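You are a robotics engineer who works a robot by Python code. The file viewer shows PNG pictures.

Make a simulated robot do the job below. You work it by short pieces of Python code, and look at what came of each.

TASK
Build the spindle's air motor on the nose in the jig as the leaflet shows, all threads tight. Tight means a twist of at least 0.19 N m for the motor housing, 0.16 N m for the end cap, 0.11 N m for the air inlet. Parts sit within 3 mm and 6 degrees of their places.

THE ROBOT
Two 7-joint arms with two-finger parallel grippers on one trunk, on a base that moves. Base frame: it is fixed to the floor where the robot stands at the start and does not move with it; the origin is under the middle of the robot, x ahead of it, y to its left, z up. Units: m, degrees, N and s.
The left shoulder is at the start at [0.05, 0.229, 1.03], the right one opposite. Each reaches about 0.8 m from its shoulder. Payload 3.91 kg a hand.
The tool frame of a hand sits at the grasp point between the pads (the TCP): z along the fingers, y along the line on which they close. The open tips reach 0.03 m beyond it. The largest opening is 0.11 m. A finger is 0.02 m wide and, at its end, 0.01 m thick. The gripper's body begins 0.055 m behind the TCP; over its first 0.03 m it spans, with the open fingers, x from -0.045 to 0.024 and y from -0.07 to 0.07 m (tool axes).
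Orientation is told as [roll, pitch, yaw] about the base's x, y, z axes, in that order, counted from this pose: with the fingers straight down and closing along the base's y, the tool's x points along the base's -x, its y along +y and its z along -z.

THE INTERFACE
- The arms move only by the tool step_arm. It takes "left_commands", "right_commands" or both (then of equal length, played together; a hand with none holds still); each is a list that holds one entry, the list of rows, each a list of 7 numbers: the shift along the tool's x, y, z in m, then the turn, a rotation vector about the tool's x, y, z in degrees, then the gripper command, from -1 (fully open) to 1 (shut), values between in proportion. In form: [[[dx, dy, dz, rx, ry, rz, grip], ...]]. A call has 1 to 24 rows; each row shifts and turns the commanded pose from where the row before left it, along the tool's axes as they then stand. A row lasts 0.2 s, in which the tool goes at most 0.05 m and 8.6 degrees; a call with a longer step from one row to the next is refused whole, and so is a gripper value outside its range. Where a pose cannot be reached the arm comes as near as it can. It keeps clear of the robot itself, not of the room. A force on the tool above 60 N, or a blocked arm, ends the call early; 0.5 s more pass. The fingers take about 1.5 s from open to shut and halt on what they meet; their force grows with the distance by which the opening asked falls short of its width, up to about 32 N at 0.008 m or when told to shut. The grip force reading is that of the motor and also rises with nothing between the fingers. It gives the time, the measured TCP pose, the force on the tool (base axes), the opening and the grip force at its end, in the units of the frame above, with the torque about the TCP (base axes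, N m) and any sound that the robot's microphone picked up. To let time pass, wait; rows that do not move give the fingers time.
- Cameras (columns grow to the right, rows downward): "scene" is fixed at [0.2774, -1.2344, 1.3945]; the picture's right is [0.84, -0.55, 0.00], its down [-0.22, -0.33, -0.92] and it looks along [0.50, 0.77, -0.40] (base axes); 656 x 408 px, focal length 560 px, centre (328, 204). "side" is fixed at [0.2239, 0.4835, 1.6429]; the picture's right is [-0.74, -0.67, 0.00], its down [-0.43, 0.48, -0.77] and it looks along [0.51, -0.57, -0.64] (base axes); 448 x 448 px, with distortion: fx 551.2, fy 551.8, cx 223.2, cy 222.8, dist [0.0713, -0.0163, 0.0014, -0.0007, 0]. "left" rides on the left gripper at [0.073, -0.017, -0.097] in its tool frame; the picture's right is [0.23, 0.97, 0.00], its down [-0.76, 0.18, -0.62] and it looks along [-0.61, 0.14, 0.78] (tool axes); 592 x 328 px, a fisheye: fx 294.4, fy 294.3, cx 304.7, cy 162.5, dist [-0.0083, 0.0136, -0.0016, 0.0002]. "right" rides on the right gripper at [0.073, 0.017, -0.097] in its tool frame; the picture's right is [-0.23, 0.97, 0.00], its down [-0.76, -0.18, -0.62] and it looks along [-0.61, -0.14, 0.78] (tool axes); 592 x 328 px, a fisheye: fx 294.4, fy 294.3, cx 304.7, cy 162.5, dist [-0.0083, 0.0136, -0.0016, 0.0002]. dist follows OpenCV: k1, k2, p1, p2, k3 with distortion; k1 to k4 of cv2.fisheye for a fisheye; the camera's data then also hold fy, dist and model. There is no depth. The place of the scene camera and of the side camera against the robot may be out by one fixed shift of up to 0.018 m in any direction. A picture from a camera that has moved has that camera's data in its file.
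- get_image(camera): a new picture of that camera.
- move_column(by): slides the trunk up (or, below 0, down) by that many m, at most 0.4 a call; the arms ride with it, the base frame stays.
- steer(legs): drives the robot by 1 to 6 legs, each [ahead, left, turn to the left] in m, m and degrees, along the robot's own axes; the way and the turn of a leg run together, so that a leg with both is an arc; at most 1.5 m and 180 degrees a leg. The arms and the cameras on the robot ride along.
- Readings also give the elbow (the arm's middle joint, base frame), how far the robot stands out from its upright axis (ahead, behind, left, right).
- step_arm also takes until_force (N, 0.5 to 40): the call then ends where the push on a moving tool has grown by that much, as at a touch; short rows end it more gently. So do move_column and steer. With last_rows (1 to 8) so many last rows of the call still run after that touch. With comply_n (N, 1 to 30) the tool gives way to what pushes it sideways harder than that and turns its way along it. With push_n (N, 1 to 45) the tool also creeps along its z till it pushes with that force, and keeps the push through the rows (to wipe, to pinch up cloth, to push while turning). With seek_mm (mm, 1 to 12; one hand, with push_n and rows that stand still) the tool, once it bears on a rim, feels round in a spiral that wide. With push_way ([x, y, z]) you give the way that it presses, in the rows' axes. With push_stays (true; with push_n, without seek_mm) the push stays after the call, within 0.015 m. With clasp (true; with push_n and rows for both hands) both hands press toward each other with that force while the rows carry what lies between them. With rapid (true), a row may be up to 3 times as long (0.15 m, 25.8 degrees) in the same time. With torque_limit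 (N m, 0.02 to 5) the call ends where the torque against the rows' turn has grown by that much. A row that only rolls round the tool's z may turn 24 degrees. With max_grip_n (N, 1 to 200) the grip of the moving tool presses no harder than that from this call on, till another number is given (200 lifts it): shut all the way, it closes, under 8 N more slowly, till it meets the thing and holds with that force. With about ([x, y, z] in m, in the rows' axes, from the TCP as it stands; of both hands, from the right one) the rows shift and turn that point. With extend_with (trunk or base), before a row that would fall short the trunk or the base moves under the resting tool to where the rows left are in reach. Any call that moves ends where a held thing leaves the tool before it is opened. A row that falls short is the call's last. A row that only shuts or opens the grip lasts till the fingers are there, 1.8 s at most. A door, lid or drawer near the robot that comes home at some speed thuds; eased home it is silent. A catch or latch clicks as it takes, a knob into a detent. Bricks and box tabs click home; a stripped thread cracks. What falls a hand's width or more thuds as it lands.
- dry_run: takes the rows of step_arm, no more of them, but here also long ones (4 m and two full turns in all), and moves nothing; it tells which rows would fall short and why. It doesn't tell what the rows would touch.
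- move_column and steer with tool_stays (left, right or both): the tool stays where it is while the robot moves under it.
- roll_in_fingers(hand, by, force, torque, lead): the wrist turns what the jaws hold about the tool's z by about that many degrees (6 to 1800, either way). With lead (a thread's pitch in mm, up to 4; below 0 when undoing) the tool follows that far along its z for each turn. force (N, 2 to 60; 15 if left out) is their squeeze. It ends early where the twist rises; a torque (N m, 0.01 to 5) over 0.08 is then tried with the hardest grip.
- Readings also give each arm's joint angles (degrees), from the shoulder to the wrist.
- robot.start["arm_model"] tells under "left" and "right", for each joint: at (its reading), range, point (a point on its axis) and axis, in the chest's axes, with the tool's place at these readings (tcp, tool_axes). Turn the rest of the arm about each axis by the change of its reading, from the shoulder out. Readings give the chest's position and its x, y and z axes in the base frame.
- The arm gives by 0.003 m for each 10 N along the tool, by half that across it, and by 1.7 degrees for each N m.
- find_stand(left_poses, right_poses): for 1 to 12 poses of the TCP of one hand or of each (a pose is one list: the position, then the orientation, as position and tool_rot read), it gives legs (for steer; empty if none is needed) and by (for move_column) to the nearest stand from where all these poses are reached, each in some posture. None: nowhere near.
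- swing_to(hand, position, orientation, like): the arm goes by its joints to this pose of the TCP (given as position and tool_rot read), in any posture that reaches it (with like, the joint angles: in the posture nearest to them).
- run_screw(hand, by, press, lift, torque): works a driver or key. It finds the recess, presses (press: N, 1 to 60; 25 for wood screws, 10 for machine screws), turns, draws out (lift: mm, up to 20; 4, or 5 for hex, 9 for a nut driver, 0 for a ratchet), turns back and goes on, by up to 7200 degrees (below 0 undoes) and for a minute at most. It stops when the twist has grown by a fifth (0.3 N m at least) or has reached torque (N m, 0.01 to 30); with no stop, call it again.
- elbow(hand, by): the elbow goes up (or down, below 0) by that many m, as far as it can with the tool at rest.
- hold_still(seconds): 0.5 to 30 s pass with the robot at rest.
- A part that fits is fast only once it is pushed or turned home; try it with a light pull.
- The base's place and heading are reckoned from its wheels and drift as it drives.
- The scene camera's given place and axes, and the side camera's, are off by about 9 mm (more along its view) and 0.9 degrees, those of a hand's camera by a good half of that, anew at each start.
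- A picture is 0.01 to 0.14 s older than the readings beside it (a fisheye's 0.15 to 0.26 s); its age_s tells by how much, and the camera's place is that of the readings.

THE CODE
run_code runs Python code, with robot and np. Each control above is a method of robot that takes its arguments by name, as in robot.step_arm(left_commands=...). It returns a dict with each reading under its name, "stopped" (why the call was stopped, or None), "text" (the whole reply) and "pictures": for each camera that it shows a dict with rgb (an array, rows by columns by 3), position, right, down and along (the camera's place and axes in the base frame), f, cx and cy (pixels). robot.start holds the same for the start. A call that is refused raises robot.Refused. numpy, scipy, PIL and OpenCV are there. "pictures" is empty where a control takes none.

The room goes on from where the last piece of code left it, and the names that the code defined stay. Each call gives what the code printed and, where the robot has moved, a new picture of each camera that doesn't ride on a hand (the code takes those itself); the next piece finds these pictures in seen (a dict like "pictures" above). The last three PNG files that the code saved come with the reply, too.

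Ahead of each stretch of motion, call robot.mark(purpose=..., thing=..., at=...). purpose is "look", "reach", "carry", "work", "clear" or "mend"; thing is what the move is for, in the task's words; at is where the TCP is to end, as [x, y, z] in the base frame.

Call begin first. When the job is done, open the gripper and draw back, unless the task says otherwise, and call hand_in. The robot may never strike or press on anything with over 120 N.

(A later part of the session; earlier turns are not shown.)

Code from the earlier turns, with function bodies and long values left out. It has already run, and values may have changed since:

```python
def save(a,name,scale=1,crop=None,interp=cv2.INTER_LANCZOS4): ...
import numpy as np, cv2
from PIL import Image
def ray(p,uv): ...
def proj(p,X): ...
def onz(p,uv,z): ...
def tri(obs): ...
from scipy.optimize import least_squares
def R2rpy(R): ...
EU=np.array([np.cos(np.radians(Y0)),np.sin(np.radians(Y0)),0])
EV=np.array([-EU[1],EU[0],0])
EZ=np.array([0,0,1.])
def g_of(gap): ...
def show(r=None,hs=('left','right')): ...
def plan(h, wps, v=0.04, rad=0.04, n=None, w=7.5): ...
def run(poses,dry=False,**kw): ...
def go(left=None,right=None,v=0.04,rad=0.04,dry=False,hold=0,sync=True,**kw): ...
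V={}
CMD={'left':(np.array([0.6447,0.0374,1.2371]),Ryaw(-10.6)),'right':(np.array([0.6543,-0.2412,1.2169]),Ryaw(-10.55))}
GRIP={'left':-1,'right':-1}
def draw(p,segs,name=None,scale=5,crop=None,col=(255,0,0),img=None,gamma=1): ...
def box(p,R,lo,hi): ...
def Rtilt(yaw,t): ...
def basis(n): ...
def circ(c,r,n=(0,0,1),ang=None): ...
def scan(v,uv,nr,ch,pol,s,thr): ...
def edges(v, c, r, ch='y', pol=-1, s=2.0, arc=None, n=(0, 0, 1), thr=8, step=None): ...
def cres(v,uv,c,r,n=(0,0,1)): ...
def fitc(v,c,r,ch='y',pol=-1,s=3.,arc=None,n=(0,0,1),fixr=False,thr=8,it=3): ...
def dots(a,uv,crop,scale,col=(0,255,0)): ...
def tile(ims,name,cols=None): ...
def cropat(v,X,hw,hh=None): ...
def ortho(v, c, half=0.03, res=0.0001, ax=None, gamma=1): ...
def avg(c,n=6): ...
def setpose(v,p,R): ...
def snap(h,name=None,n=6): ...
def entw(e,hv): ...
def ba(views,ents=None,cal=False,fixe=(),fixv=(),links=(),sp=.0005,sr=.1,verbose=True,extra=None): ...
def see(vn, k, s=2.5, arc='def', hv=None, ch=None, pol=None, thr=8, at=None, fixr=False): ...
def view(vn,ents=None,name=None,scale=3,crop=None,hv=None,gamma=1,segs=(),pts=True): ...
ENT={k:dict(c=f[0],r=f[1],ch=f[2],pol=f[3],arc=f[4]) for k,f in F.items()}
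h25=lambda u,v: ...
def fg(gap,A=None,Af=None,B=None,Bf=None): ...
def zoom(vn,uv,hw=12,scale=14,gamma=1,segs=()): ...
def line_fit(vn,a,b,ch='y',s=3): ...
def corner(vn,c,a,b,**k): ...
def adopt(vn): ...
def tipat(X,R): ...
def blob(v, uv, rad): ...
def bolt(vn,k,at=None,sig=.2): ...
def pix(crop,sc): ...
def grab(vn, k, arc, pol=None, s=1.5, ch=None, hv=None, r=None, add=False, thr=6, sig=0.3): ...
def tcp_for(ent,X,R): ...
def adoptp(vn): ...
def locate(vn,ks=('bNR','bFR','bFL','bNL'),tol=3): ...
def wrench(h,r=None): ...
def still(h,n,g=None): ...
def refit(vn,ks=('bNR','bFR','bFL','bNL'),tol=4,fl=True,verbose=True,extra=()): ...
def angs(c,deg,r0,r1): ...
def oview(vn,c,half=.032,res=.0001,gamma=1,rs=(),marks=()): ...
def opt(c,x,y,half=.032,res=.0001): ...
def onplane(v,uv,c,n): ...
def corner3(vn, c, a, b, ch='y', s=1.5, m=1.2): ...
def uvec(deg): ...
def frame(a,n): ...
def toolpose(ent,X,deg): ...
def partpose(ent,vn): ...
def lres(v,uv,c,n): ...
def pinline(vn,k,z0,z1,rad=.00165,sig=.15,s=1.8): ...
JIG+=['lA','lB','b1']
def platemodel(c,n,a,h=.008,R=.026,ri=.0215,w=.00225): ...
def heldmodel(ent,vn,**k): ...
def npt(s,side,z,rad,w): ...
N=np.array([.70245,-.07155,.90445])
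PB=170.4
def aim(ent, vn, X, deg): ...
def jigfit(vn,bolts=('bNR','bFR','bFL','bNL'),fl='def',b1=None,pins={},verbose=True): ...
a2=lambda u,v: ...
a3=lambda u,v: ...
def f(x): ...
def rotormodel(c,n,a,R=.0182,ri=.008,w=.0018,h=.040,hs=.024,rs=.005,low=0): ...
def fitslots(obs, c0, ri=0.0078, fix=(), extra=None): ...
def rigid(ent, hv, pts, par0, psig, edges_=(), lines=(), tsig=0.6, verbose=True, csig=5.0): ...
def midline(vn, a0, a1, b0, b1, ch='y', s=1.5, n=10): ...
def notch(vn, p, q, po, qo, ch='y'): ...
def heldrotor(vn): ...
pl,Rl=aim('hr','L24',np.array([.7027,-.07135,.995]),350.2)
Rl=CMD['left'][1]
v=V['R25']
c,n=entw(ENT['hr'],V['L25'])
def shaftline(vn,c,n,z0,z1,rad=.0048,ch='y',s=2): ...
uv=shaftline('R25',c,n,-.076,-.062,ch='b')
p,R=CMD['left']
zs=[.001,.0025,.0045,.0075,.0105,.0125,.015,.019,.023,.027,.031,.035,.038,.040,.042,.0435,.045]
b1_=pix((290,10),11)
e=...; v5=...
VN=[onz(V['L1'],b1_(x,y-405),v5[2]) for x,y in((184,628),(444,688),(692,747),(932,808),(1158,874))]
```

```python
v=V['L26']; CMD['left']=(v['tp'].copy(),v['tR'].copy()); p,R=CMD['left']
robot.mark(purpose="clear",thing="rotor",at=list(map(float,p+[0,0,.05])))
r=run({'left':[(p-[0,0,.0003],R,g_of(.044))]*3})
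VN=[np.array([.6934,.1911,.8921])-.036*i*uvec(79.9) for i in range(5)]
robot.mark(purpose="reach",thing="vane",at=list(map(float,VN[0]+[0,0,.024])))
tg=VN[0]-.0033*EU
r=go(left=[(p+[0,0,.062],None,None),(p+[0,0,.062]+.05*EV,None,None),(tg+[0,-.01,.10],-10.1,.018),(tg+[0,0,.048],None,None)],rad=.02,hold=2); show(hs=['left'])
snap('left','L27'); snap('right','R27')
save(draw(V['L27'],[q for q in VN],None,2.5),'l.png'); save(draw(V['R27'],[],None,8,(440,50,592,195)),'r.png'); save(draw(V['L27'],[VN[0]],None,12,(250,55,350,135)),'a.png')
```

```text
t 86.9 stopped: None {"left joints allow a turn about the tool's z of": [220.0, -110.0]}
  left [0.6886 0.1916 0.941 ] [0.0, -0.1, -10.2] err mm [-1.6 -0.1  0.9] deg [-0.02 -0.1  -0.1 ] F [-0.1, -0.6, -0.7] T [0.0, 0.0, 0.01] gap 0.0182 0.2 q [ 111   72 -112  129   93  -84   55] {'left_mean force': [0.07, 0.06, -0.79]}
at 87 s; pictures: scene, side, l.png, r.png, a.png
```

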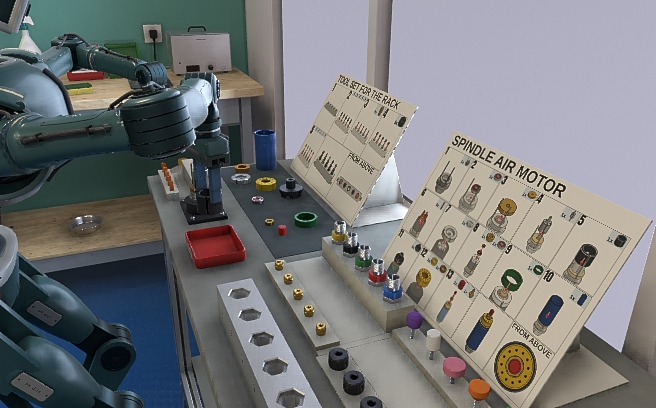

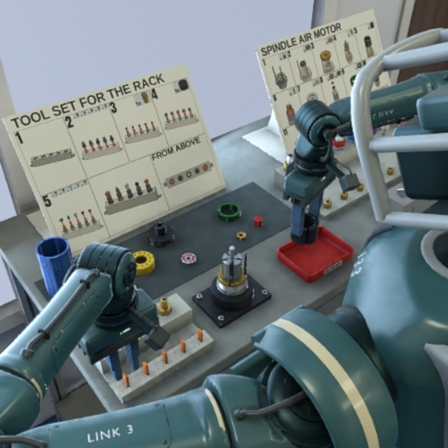

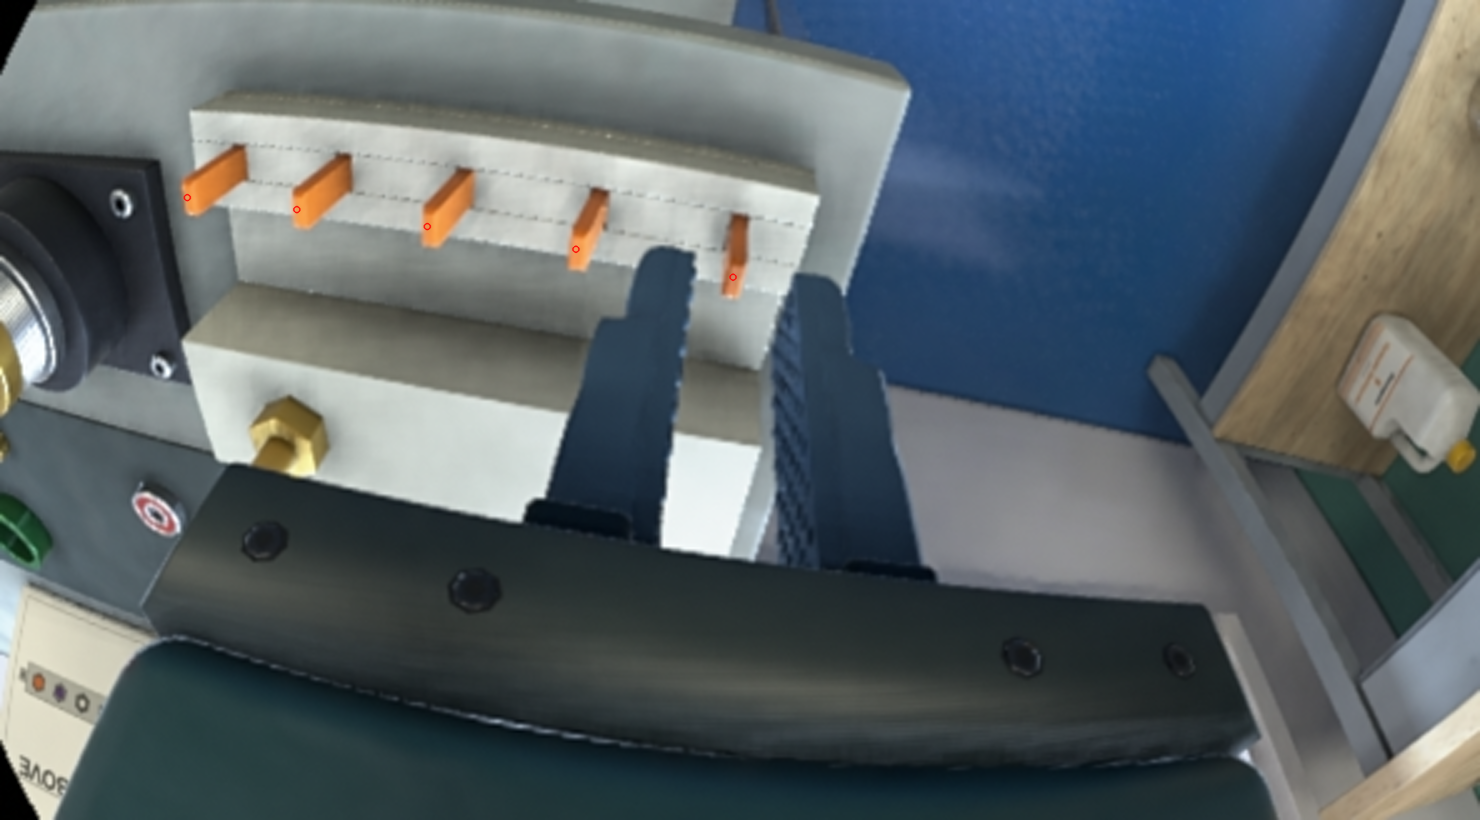

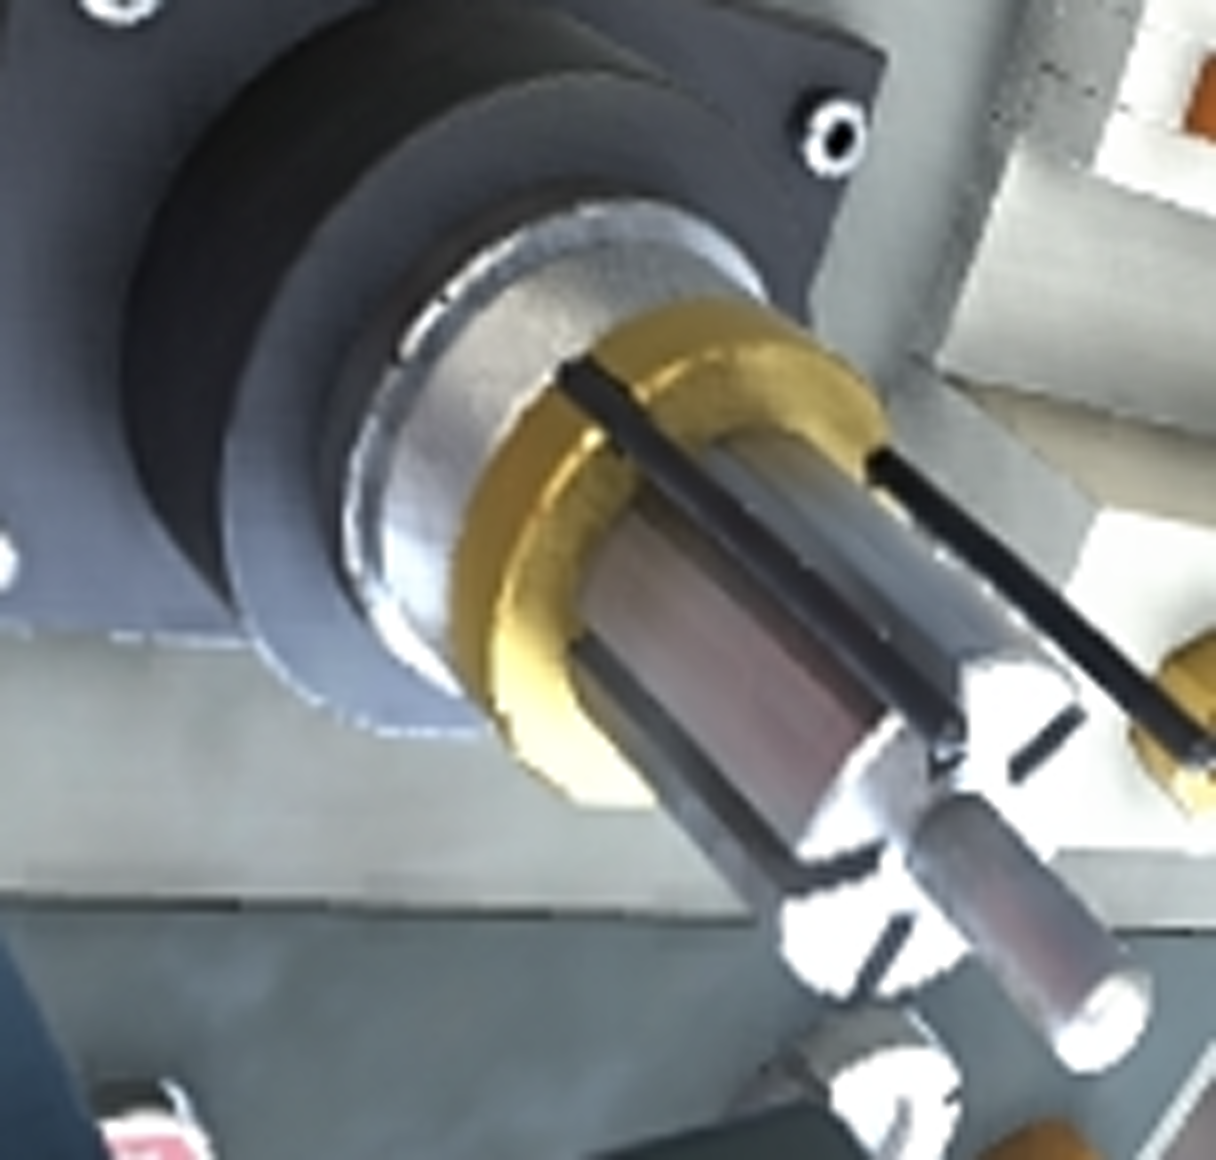

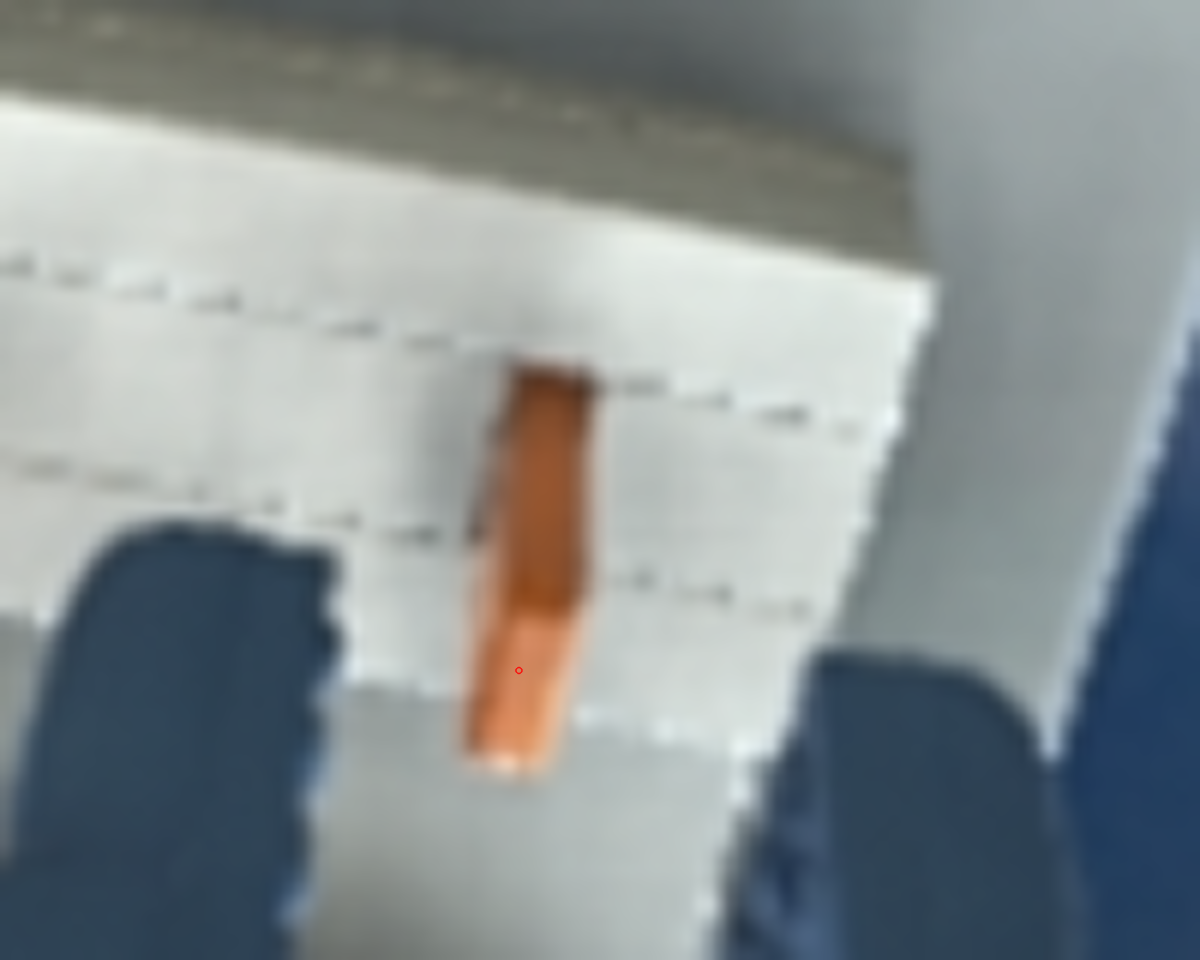

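```python
lib8=r'''
def vane_corners(t,w,h,z0=0.):
    return np.array([[x*w/2,y*t/2,z] for x in(-1,1) for y in(-1,1) for z in(-h,z0)])
def sil_edges(v,c,Fm,t,w,h,z0=0.,skip=(),ch='ye',s=2.,thr=6,m=.15,mask=None):
    # outline edges of a box whose top centre is c; gives (corner i, corner j, pixels)
    from scipy.spatial import ConvexHull
    C=vane_corners(t,w,h,z0); X=C@Fm.T+c; uv=proj(v,X); hu=list(ConvexHull(uv).vertices); mid=uv.mean(0); out=[]
    for i,j in zip(hu,hu[1:]+hu[:1]):
        if 'bottom' in skip and i%2==0 and j%2==0: continue
        if 'top' in skip and i%2==1 and j%2==1: continue
        L=np.linalg.norm(uv[i]-uv[j])
        if L<3.5: continue
        mm=max(m,1.5/L); q=proj(v,X[i]+np.linspace(mm,1-mm,int(np.clip(L/1.5,3,12)))[:,None]*(X[j]-X[i])); tg=(uv[j]-uv[i])/L; nr=np.array([tg[1],-tg[0]]); nr*=np.sign(nr@(q[0]-mid))
        e,ok=scan(v,q,np.tile(nr,(len(q),1)),ch,-1,s,thr)
        if mask is not None: ok&=mask(e)
        if ok.sum()>=2:
            e=e[ok]; d=(e-q[ok])@nr; out.append((i,j,e[np.abs(d-np.median(d))<.6]))
    return [o for o in out if len(o[2])]
def eres(v,uv,A,B,mid):
    m=np.cross(A-v['position'],B-A); m/=np.linalg.norm(m); m*=-np.sign(m@(mid-v['position'])); return ray(v,uv)@m*v['f']
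def boxlines(c,Fm,t,w,h,z0=0.):
    X=vane_corners(t,w,h,z0)@Fm.T+c; return [np.linspace(X[i],X[j],5) for i in range(8) for j in range(i) if bin(i^j).count('1')==1]
'''
open('lib8.py','w').write(lib8); exec(lib8)
locate('L27',('bNL','bFL')); ba(['L27'],ents=[],fixe=JIG)
FV=frame(uvec(-10.1),EZ); x=np.r_[np.array(VN)[:,:2].ravel()*1e3,892.1,3.0,8.7]
for it in range(3):
    ob=[]
    for vn,ks in(('L27',range(5)),('L16',[0]),('L2',[0]),('L3',range(4)),('L1',range(5))):
        for k in ks:
            c=np.r_[x[2*k:2*k+2],x[10]]*1e-3; ob+=[(vn,k,o) for o in sil_edges(V[vn],c,FV,x[11]*1e-3,x[12]*1e-3,.017,skip=['bottom'],s=2.5 if it==0 else 1.5)]
    def f(x):
        r=[]
        for vn,k,(i,j,uv) in ob:
            c=np.r_[x[2*k:2*k+2],x[10]]*1e-3; X=vane_corners(x[11]*1e-3,x[12]*1e-3,.017)@FV.T+c; r.append(eres(V[vn],uv,X[i],X[j],X.mean(0))/np.sqrt(len(uv))*(1 if vn=='L27' else .35))
        return np.concatenate(r)
    s=least_squares(f,x,loss='soft_l1',f_scale=.1); x=s.x
print(x.round(2)); VN=[np.r_[x[2*k:2*k+2],x[10]]*1e-3 for k in range(5)]
save(draw(V['L27'],sum([boxlines(c,FV,x[11]*1e-3,x[12]*1e-3,.02) for c in VN],[]),None,6,(65,45,315,130)),'a.png')
print('vane in tool',V['L27']['tR'].T@(VN[0]-V['L27']['tp']))
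```

```text
resid {'L27:bFL': 0.32}
  view L27 [-0.24 -0.15 -0.32] [0.05 0.1  0.  ] vs cmd [-1.2   0.34  0.23] [-0.01  0.01 -0.03]
[693.45 191.28 687.23 156.01 680.76 120.83 674.39  85.59 668.17  50.06 891.84   3.91   9.37]
vane in tool [-0.0046  0.      0.0485]
at 87 s; pictures: a.png
```

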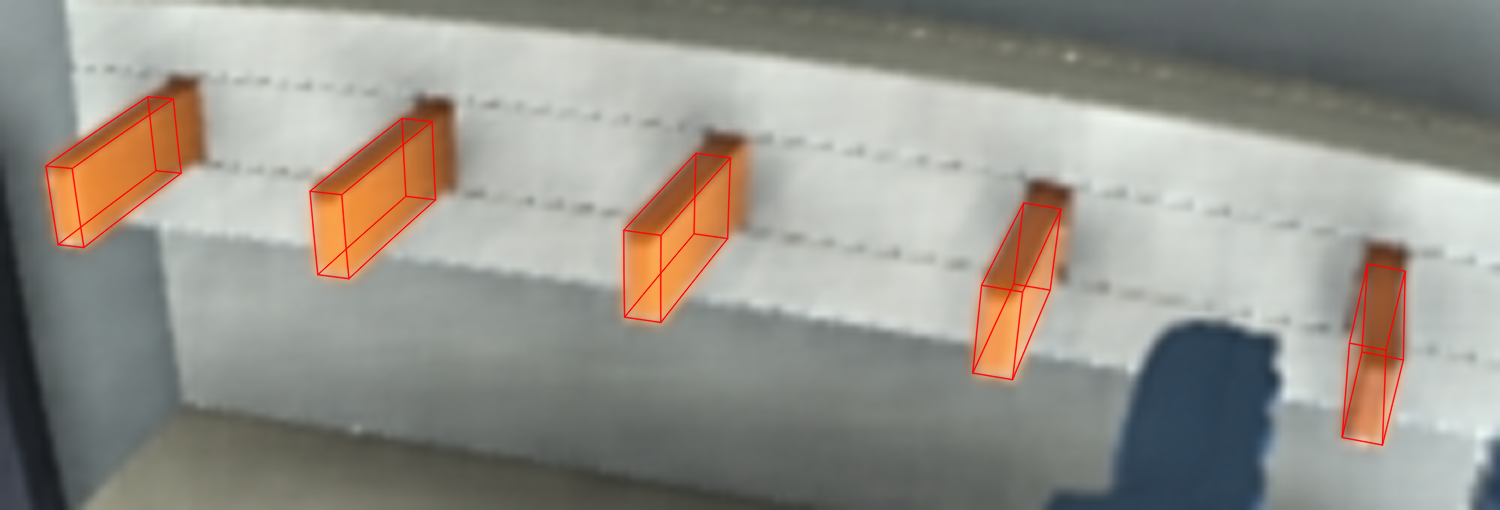

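```python
adoptp('L27'); p,R=CMD['left']
tg=VN[0]-R@np.array([-.0036,0,.024])
ps=plan('left',[(tg+[0,0,.012],None,.012),(tg,None,None)],v=.010,rad=.006); ps+=[(tg,R,g_of(.012))]+[(tg,R,1.0)]*4
r=run({'left':ps},max_grip_n=15); show(hs=['left'])
snap('left','L28'); save(draw(V['L28'],boxlines(VN[0],FV,.0035,.009,.024),None,10,(240,50,360,160),gamma=.7),'a.png')
```

```text
t 89.5 stopped: None {"left joints allow a turn about the tool's z of": [220.0, -110.0]}
  left [0.6909 0.1924 0.9164] [0.0, 0.0, -10.2] err mm [1.  0.5 0.6] deg [ 0.   0.  -0.1] F [-0.3, 0.1, 0.3] T [0.0, 0.0, -0.03] gap 0.0033 16.9 q [ 107   72 -114  128   90  -81   56] {'left_mean force': [-0.11, -0.11, 0.23]}
at 90 s; pictures: scene, side, a.png
```

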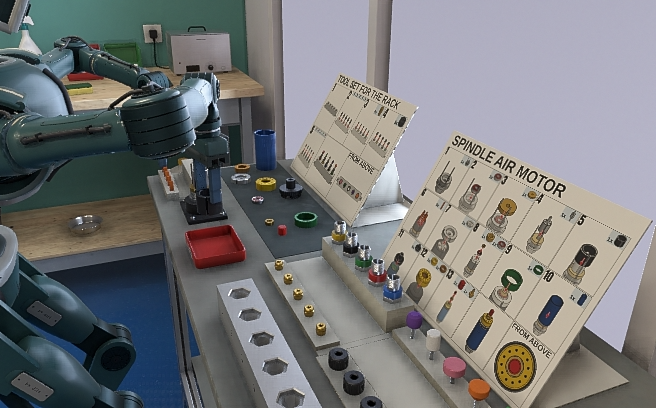

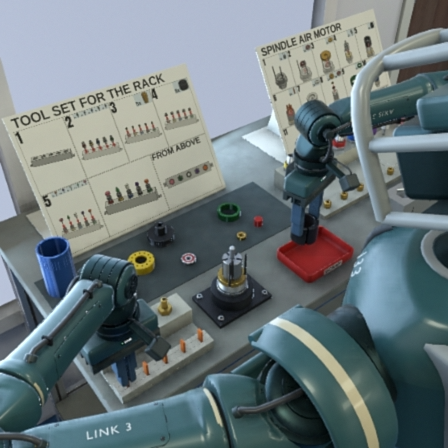

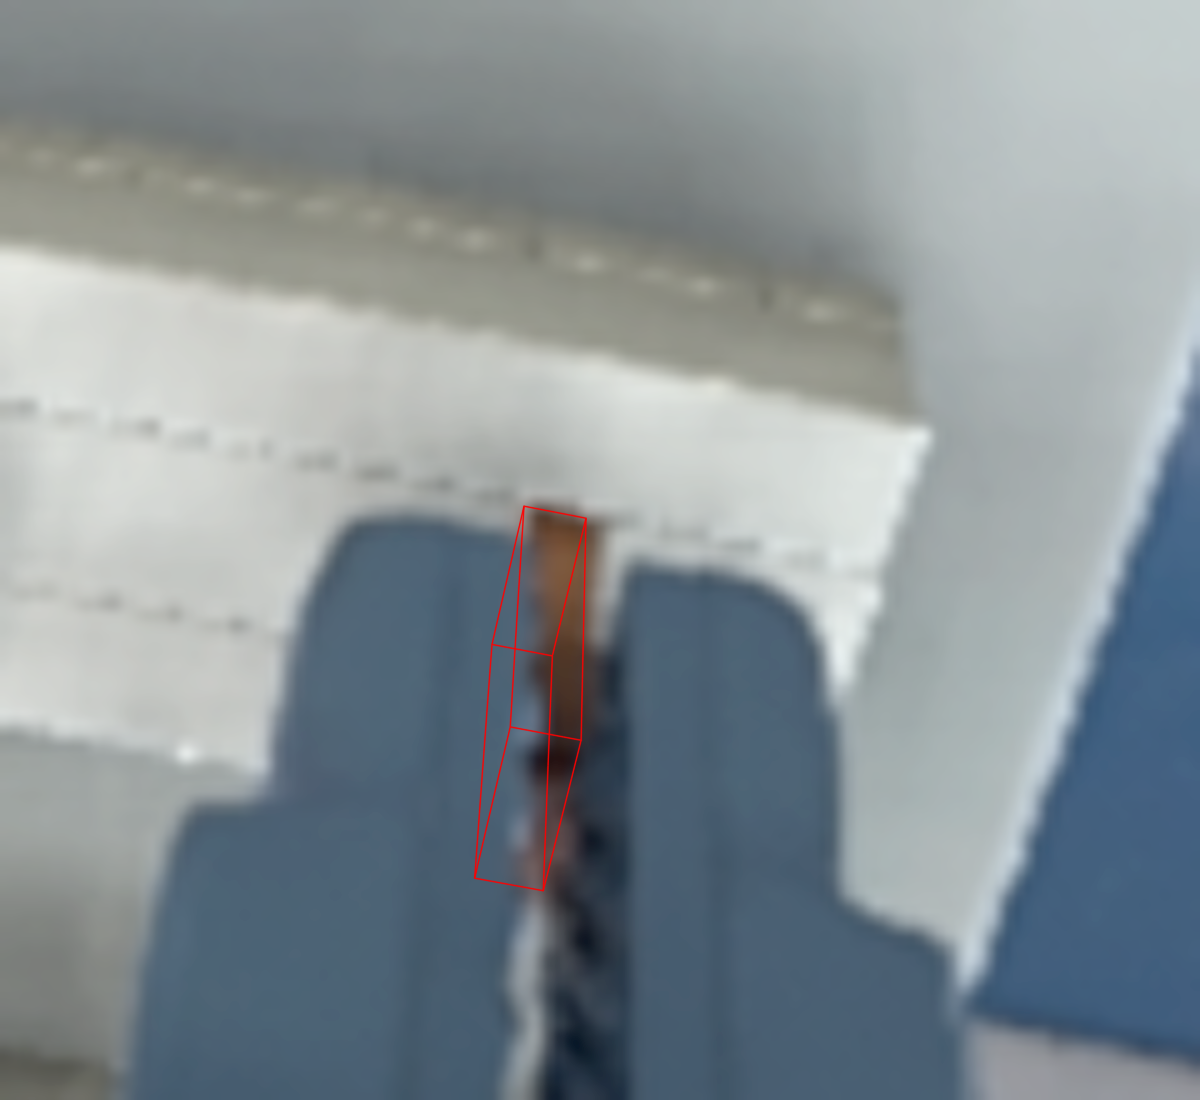

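```python
save(draw(V['R27'],[],None,10,(245,40,380,185),gamma=.6),'a.png')
```

```text
at 90 s; pictures: a.png
```

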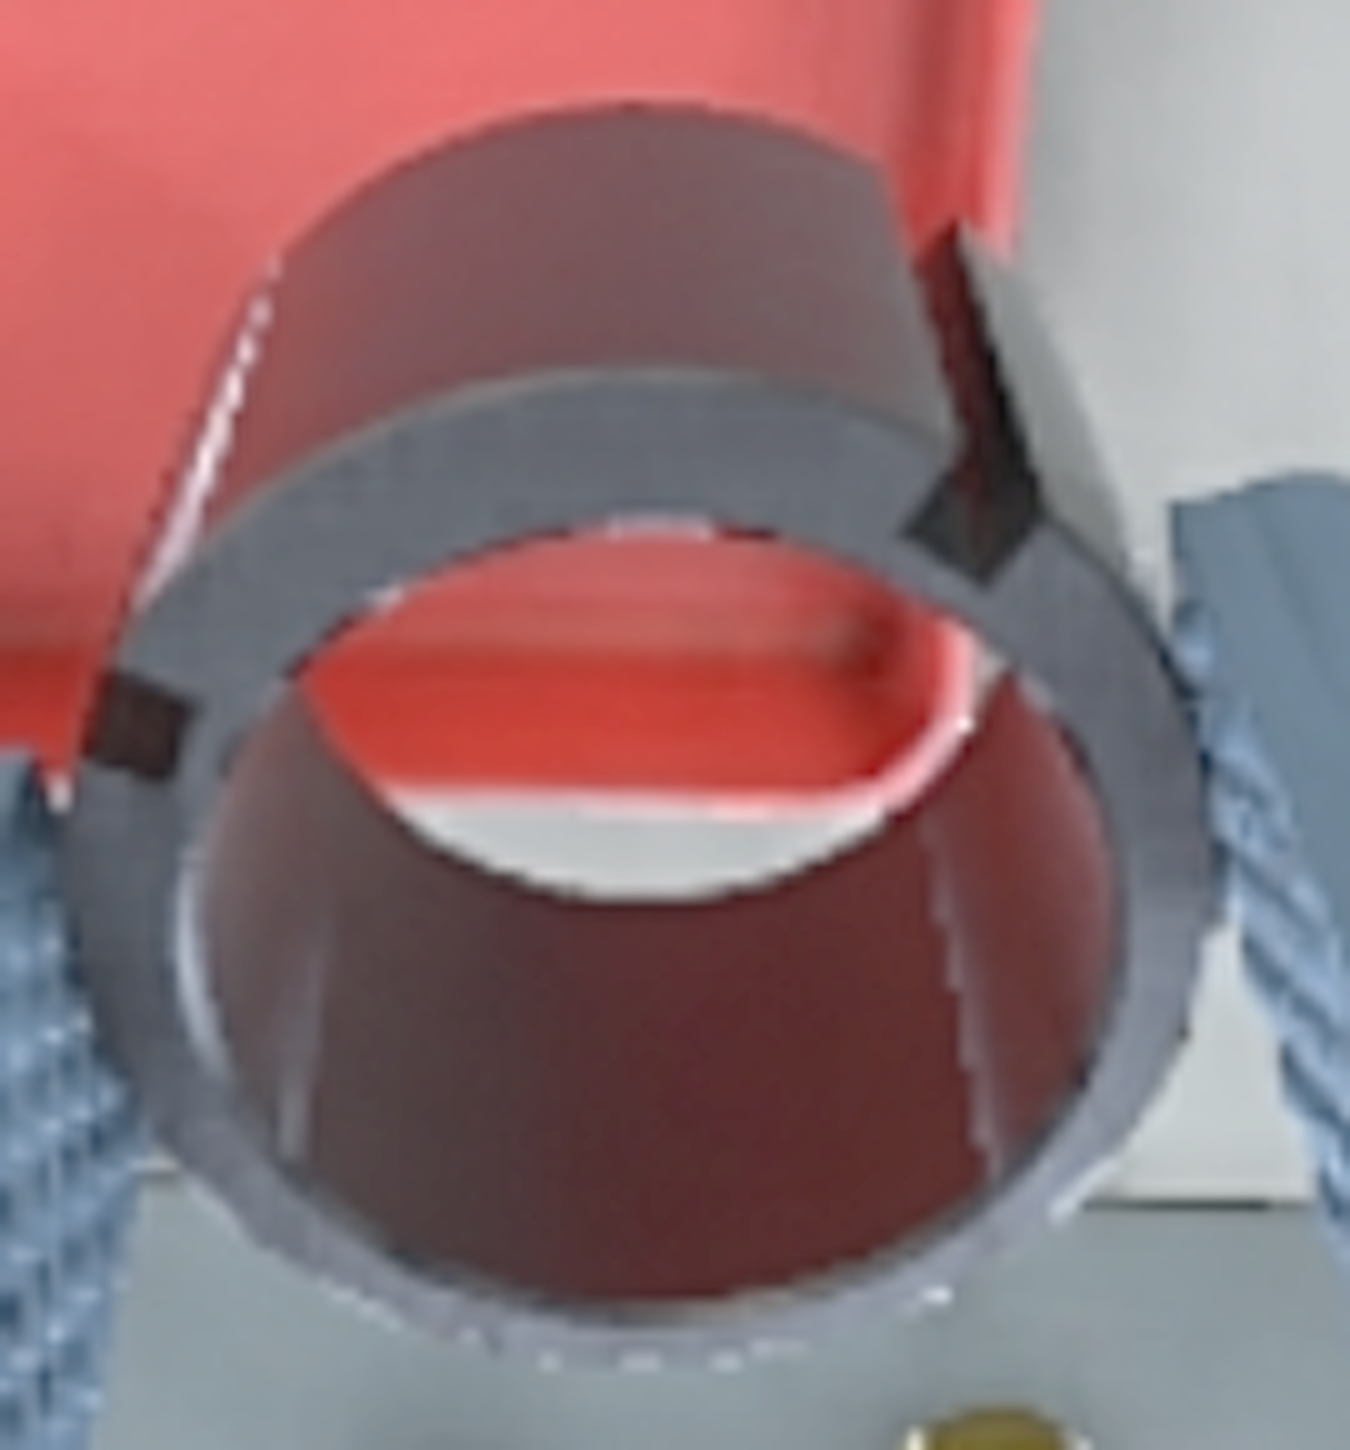

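```python
v=V['R18']; ENT['hc']=dict(hand='right',c=np.array([.001,0,.022]),n=v['tR'].T@EZ,a=np.array([1.,0,0]),r=None)
c10=pix((245,40),10); v=V['R27']
q=notch('R27',c10(199,708),c10(172,782),c10(115,672),c10(90,762))+notch('R27',c10(987,585),c10(902,535),c10(1035,525),c10(950,475))
cs=[(50,-1),(50,1),(-50,-1),(-50,1)]
pts=[('R27',(lambda p,s=s,d=d:npt(s,d,0,p['ri'],p['w'])),uv,.25) for (s,d),uv in zip(cs,q)]
pts+=[('R27',lambda p:npt(-50,1,-p['h']+.0005,.0259,p['w']),c10(882,165),.6),('R27',lambda p:npt(-50,-1,-p['h']+.0005,.0259,p['w']),c10(960,220),.6)]
par=dict(ri=.02153,w=.00222,h=.040,R=.026,ecc=.0018,rb=.0202); ps_=dict(ri=.0001,w=.0002,h=.0004,R=.0001,ecc=.0004,rb=.0004)
CP_=rigid('hc','R27',pts,par,ps_,tsig=.4)
for it in range(2):
    c,n=entw(ENT['hc'],v); a=v['tR']@ENT['hc']['a']; pa=CP_
    e1=edges(v,c-(pa['h']-.0005)*n,.026,'r',1,2,[(-35,25)] ,n); e2=edges(v,c-pa['h']*n-a*pa['ecc'],pa['rb'],'y',-1,2,[(150,210)],n); e3=edges(v,c-a*pa['ecc'],pa['rb'],'r',-1,2,[(-40,40)],n)
    e2=np.vstack([e2,edges(v,c-pa['h']*n-a*pa['ecc'],pa['rb'],'R',-1,2,[(125,145)],n)])
    ed=[('R27',lambda p:((0,0,-p['h']+.0005),p['R']),e1,.3),('R27',lambda p:((-p['ecc'],0,-p['h']+.0003),p['rb']),e2,.3),('R27',lambda p:((-p['ecc'],0,-.0003),p['rb']),e3,.3)]
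    CP_=rigid('hc','R27',pts,par,ps_,ed,tsig=.4)
print(ENT['hc'])
def heldcyl(vn):
    c,n=entw(ENT['hc'],V[vn]); a=V[vn]['tR']@ENT['hc']['a']; p=CP_
    return platemodel(c,n,a,h=p['h'],R=p['R'],ri=p['ri'],w=p['w'])+[circ(c-a*p['ecc']-n*z,p['rb'],n) for z in(0,p['h'])]
a=draw(v,heldcyl('R27'),None,8,(245,40,380,185),gamma=.6); dots(a,np.vstack([e1,e2,e3]),(245,40),8); save(a,'a.png')
```

```text
c [-2.02 -0.37 23.06] dx [-3.02 -0.37  1.06 -0.33 -0.11  1.73] sd [0.31 0.09 0.57 0.27 0.31 0.24 0.09 0.06 0.38 0.1  0.4  0.4 ] {'ri': 21.51, 'w': 2.28, 'h': 40.01, 'R': 26.0, 'ecc': 1.8, 'rb': 20.2} 
 res [1.4, 1.5, 1.3, 1.7, 0.9, 1.1]
c [-1.95 -0.35 22.94] dx [ 0.07  0.03 -0.12  0.02  0.03  0.02] sd [0.27 0.08 0.5  0.18 0.25 0.19 0.08 0.05 0.37 0.09 0.13 0.16] {'ri': 21.49, 'w': 2.28, 'h': 39.92, 'R': 26.0, 'ecc': 1.95, 'rb': 20.74} 
 res [1.4, 1.5, 1.2, 1.8, 1.0, 1.0, 2.4, 1.5, 1.1]
c [-1.94 -0.35 22.92] dx [ 0.01  0.   -0.02  0.    0.01 -0.  ] sd [0.27 0.08 0.5  0.18 0.25 0.19 0.08 0.05 0.37 0.09 0.13 0.16] {'ri': 21.49, 'w': 2.28, 'h': 39.93, 'R': 26.0, 'ecc': 1.95, 'rb': 20.73} 
 res [1.4, 1.5, 1.2, 1.8, 1.0, 1.0, 2.5, 1.4, 1.1]
{'hand': 'right', 'c': array([-0.0019, -0.0003,  0.0229]), 'n': array([ 0.0034, -0.0063, -1.    ]), 'a': array([ 0.9995, -0.0305,  0.0036]), 'r': None}
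at 90 s; pictures: a.png
```

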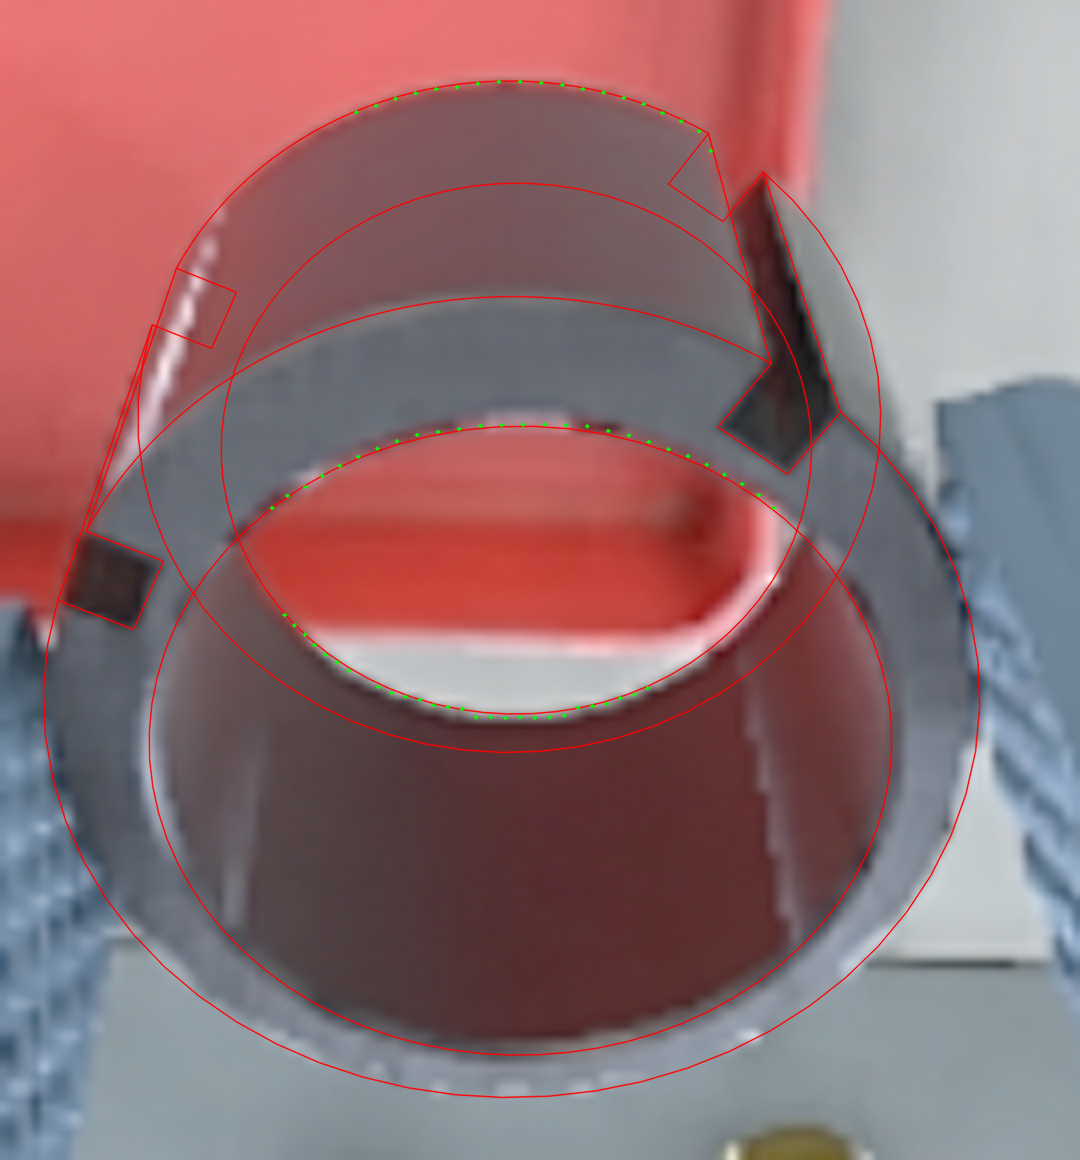

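```python
show()
print(CMD)
a=avg('side'); b=avg('scene')
tile([cv2.resize(a['rgb'],None,fx=2,fy=2,interpolation=cv2.INTER_CUBIC),cv2.resize(b['rgb'][60:360,150:560],None,fx=2.5,fy=2.5,interpolation=cv2.INTER_CUBIC)],'t0.png')
save(np.array(Image.open('t0.png')),'t0.png',1)
l=snap('left','L28b'); r=snap('right','R27b')
save(l['rgb'],'t1.png',2.5); save(r['rgb'],'t2.png',2.5)
import dis
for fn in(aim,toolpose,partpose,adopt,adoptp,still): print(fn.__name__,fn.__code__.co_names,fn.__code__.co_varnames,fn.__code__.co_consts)
```

```text
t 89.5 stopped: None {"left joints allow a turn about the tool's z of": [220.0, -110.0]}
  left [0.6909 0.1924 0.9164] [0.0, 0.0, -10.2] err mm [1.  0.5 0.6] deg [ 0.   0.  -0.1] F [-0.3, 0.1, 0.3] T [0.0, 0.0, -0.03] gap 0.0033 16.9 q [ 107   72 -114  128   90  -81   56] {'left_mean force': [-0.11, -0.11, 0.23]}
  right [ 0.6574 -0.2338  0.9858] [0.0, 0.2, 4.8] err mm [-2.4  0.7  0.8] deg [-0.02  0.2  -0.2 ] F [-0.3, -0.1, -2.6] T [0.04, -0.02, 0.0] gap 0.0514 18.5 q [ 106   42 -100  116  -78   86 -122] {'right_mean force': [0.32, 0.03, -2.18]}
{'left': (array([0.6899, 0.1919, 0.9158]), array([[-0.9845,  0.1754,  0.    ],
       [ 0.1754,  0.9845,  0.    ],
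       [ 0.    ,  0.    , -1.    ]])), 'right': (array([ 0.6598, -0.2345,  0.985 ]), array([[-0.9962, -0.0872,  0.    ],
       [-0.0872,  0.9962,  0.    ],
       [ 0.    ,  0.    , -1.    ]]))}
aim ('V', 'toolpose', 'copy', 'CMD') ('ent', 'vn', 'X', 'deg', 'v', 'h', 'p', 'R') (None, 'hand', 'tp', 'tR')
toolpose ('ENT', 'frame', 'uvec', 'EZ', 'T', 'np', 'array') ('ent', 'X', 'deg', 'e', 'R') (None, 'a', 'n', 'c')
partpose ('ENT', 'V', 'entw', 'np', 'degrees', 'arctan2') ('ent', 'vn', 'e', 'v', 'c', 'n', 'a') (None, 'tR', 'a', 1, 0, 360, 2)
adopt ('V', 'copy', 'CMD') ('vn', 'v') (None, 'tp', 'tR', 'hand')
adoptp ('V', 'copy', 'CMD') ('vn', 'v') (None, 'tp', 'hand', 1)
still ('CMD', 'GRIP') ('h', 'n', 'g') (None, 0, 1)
at 90 s; pictures: t1.png, t2.png
```

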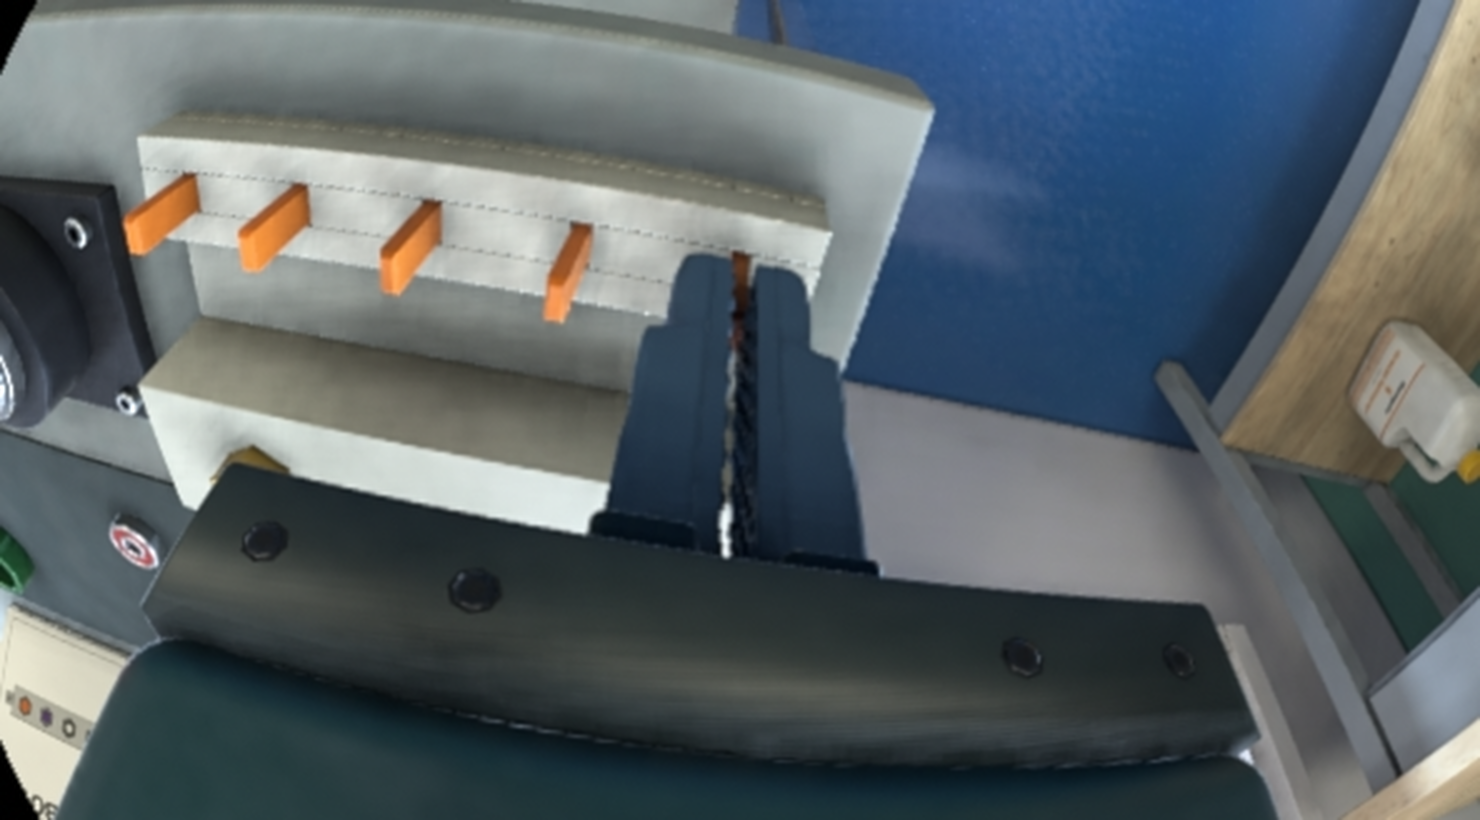

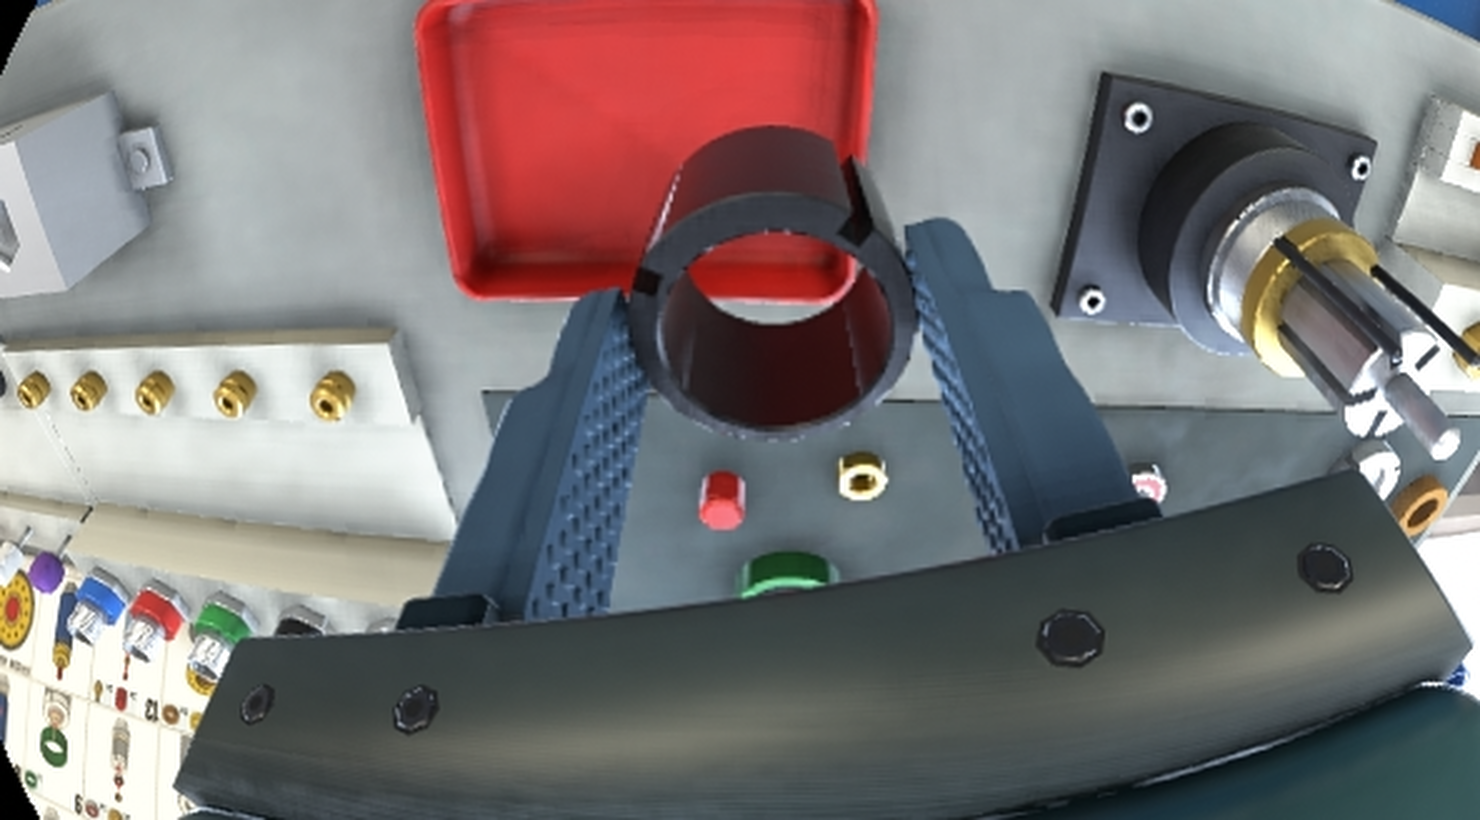

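```python
OBSL=N+0.168*EV-0.012*EU if len(N)==3 else np.r_[N,0]+0.168*EV-0.012*EU
OBSL=np.r_[OBSL[:2],0.99]; print(N,OBSL)
N3=lambda z:np.array([N[0],N[1],z])
pr,Rr=toolpose('hc',N3(0.963+0.004+0.040),PB); print(pr,R2rpy(Rr))
pl=CMD['left'][0].copy()
# left: slow straight draw, then on to the jig's side
L=plan('left',[(pl+[0,0,.024],None,None)],v=0.008)
sv=CMD['left']; CMD['left']=L[-1][:2]
L+=plan('left',[(pl+[0,0,.074],None,None),(OBSL,-28,None)],v=0.03,rad=.04); CMD['left']=sv
Rg=plan('right',[(np.r_[(pr-0.095*EV-0.012*EU)[:2],1.054],None,None),(np.r_[pr[:2],1.054],Rr,None),(pr,None,None)],v=0.022,rad=[.05,.014])
print(len(L),len(Rg))
for p,R,g in Rg: 
    b=p+R@(ENT['hc']['c']+np.array([0,0,.04])); print(np.round(np.linalg.norm(b[:2]-N[:2])*1e3,1),round(b[2],4),end=' | ')
run({'left':list(L),'right':list(Rg)},dry=True)
```

```text
[ 0.7025 -0.0716  0.9044] [0.7216 0.0958 0.99  ]
[ 0.7007 -0.0707  1.0299] [ -0.3606   0.1968 -11.3491]
12 12
160.1 0.9296 | 145.7 0.9432 | 131.3 0.9568 | 116.0 0.9693 | 99.0 0.9794 | 80.6 0.9865 | 61.4 0.9903 | 41.8 0.9911 | 22.1 0.9911 | 4.9 0.9885 | 0.3 0.9746 | 0.3 0.967 | every row is in reach
at 90 s; pictures: scene, side
```

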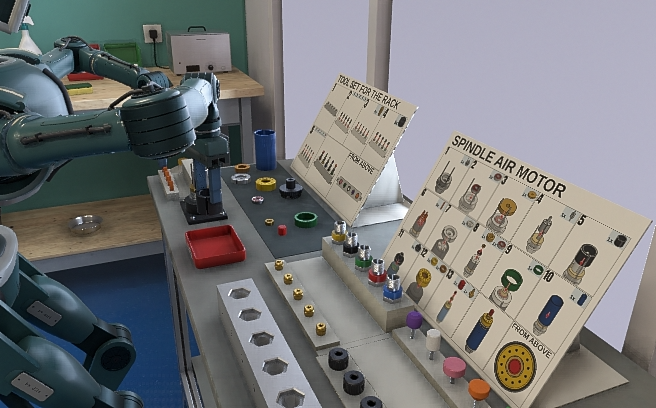

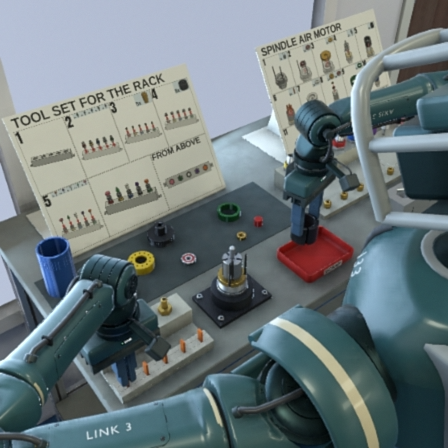

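```python
Rg=plan('right',[(np.r_[(pr-0.095*EV-0.012*EU)[:2],1.054],None,None),(np.r_[pr[:2],1.054],Rr,None),(pr+[0,0,.006],None,None)],v=0.022,rad=[.05,.012])
Rg+=[(pr+[0,0,.002],Rr,GRIP['right']),(pr,Rr,GRIP['right']),(pr,Rr,GRIP['right']),(pr,Rr,GRIP['right'])]
robot.mark(purpose='carry',thing='cylinder',at=[float(x) for x in pr])
r=run({'left':list(L),'right':list(Rg)}); show()
l=snap('left','L29'); r=snap('right','R29')
save(draw(l,heldcyl('R29'),None,2.5),'t1.png',1); save(r['rgb'],'t2.png',2.5)
```

```text
t 92.6 stopped: None {"left joints allow a turn about the tool's z of": [220.0, -130.0], "right joints allow a turn about the tool's z of": [310.0, -70.0]}
  left [0.7218 0.0959 0.9904] [0.2, 0.1, -27.9] err mm [0.2 0.1 0.4] deg [ 0.22 -0.01  0.1 ] F [0.1, 0.0, -0.1] T [-0.03, -0.01, -0.03] gap 0.0033 17.2 q [ 112   51 -106  118  102  -85   47] {'left_mean force': [-0.23, 0.02, -0.12]}
  right [ 0.7    -0.0713  1.0319] [0.0, 0.5, -11.5] err mm [-0.7 -0.6  2. ] deg [ 0.41  0.23 -0.15] F [0.1, -0.5, -2.3] T [0.03, -0.03, -0.01] gap 0.0514 18.5 q [110  10 -96  93 -70  86 -98] {'right_mean force': [-0.48, 0.47, -2.4]}
at 93 s; pictures: scene, side, t1.png, t2.png
```

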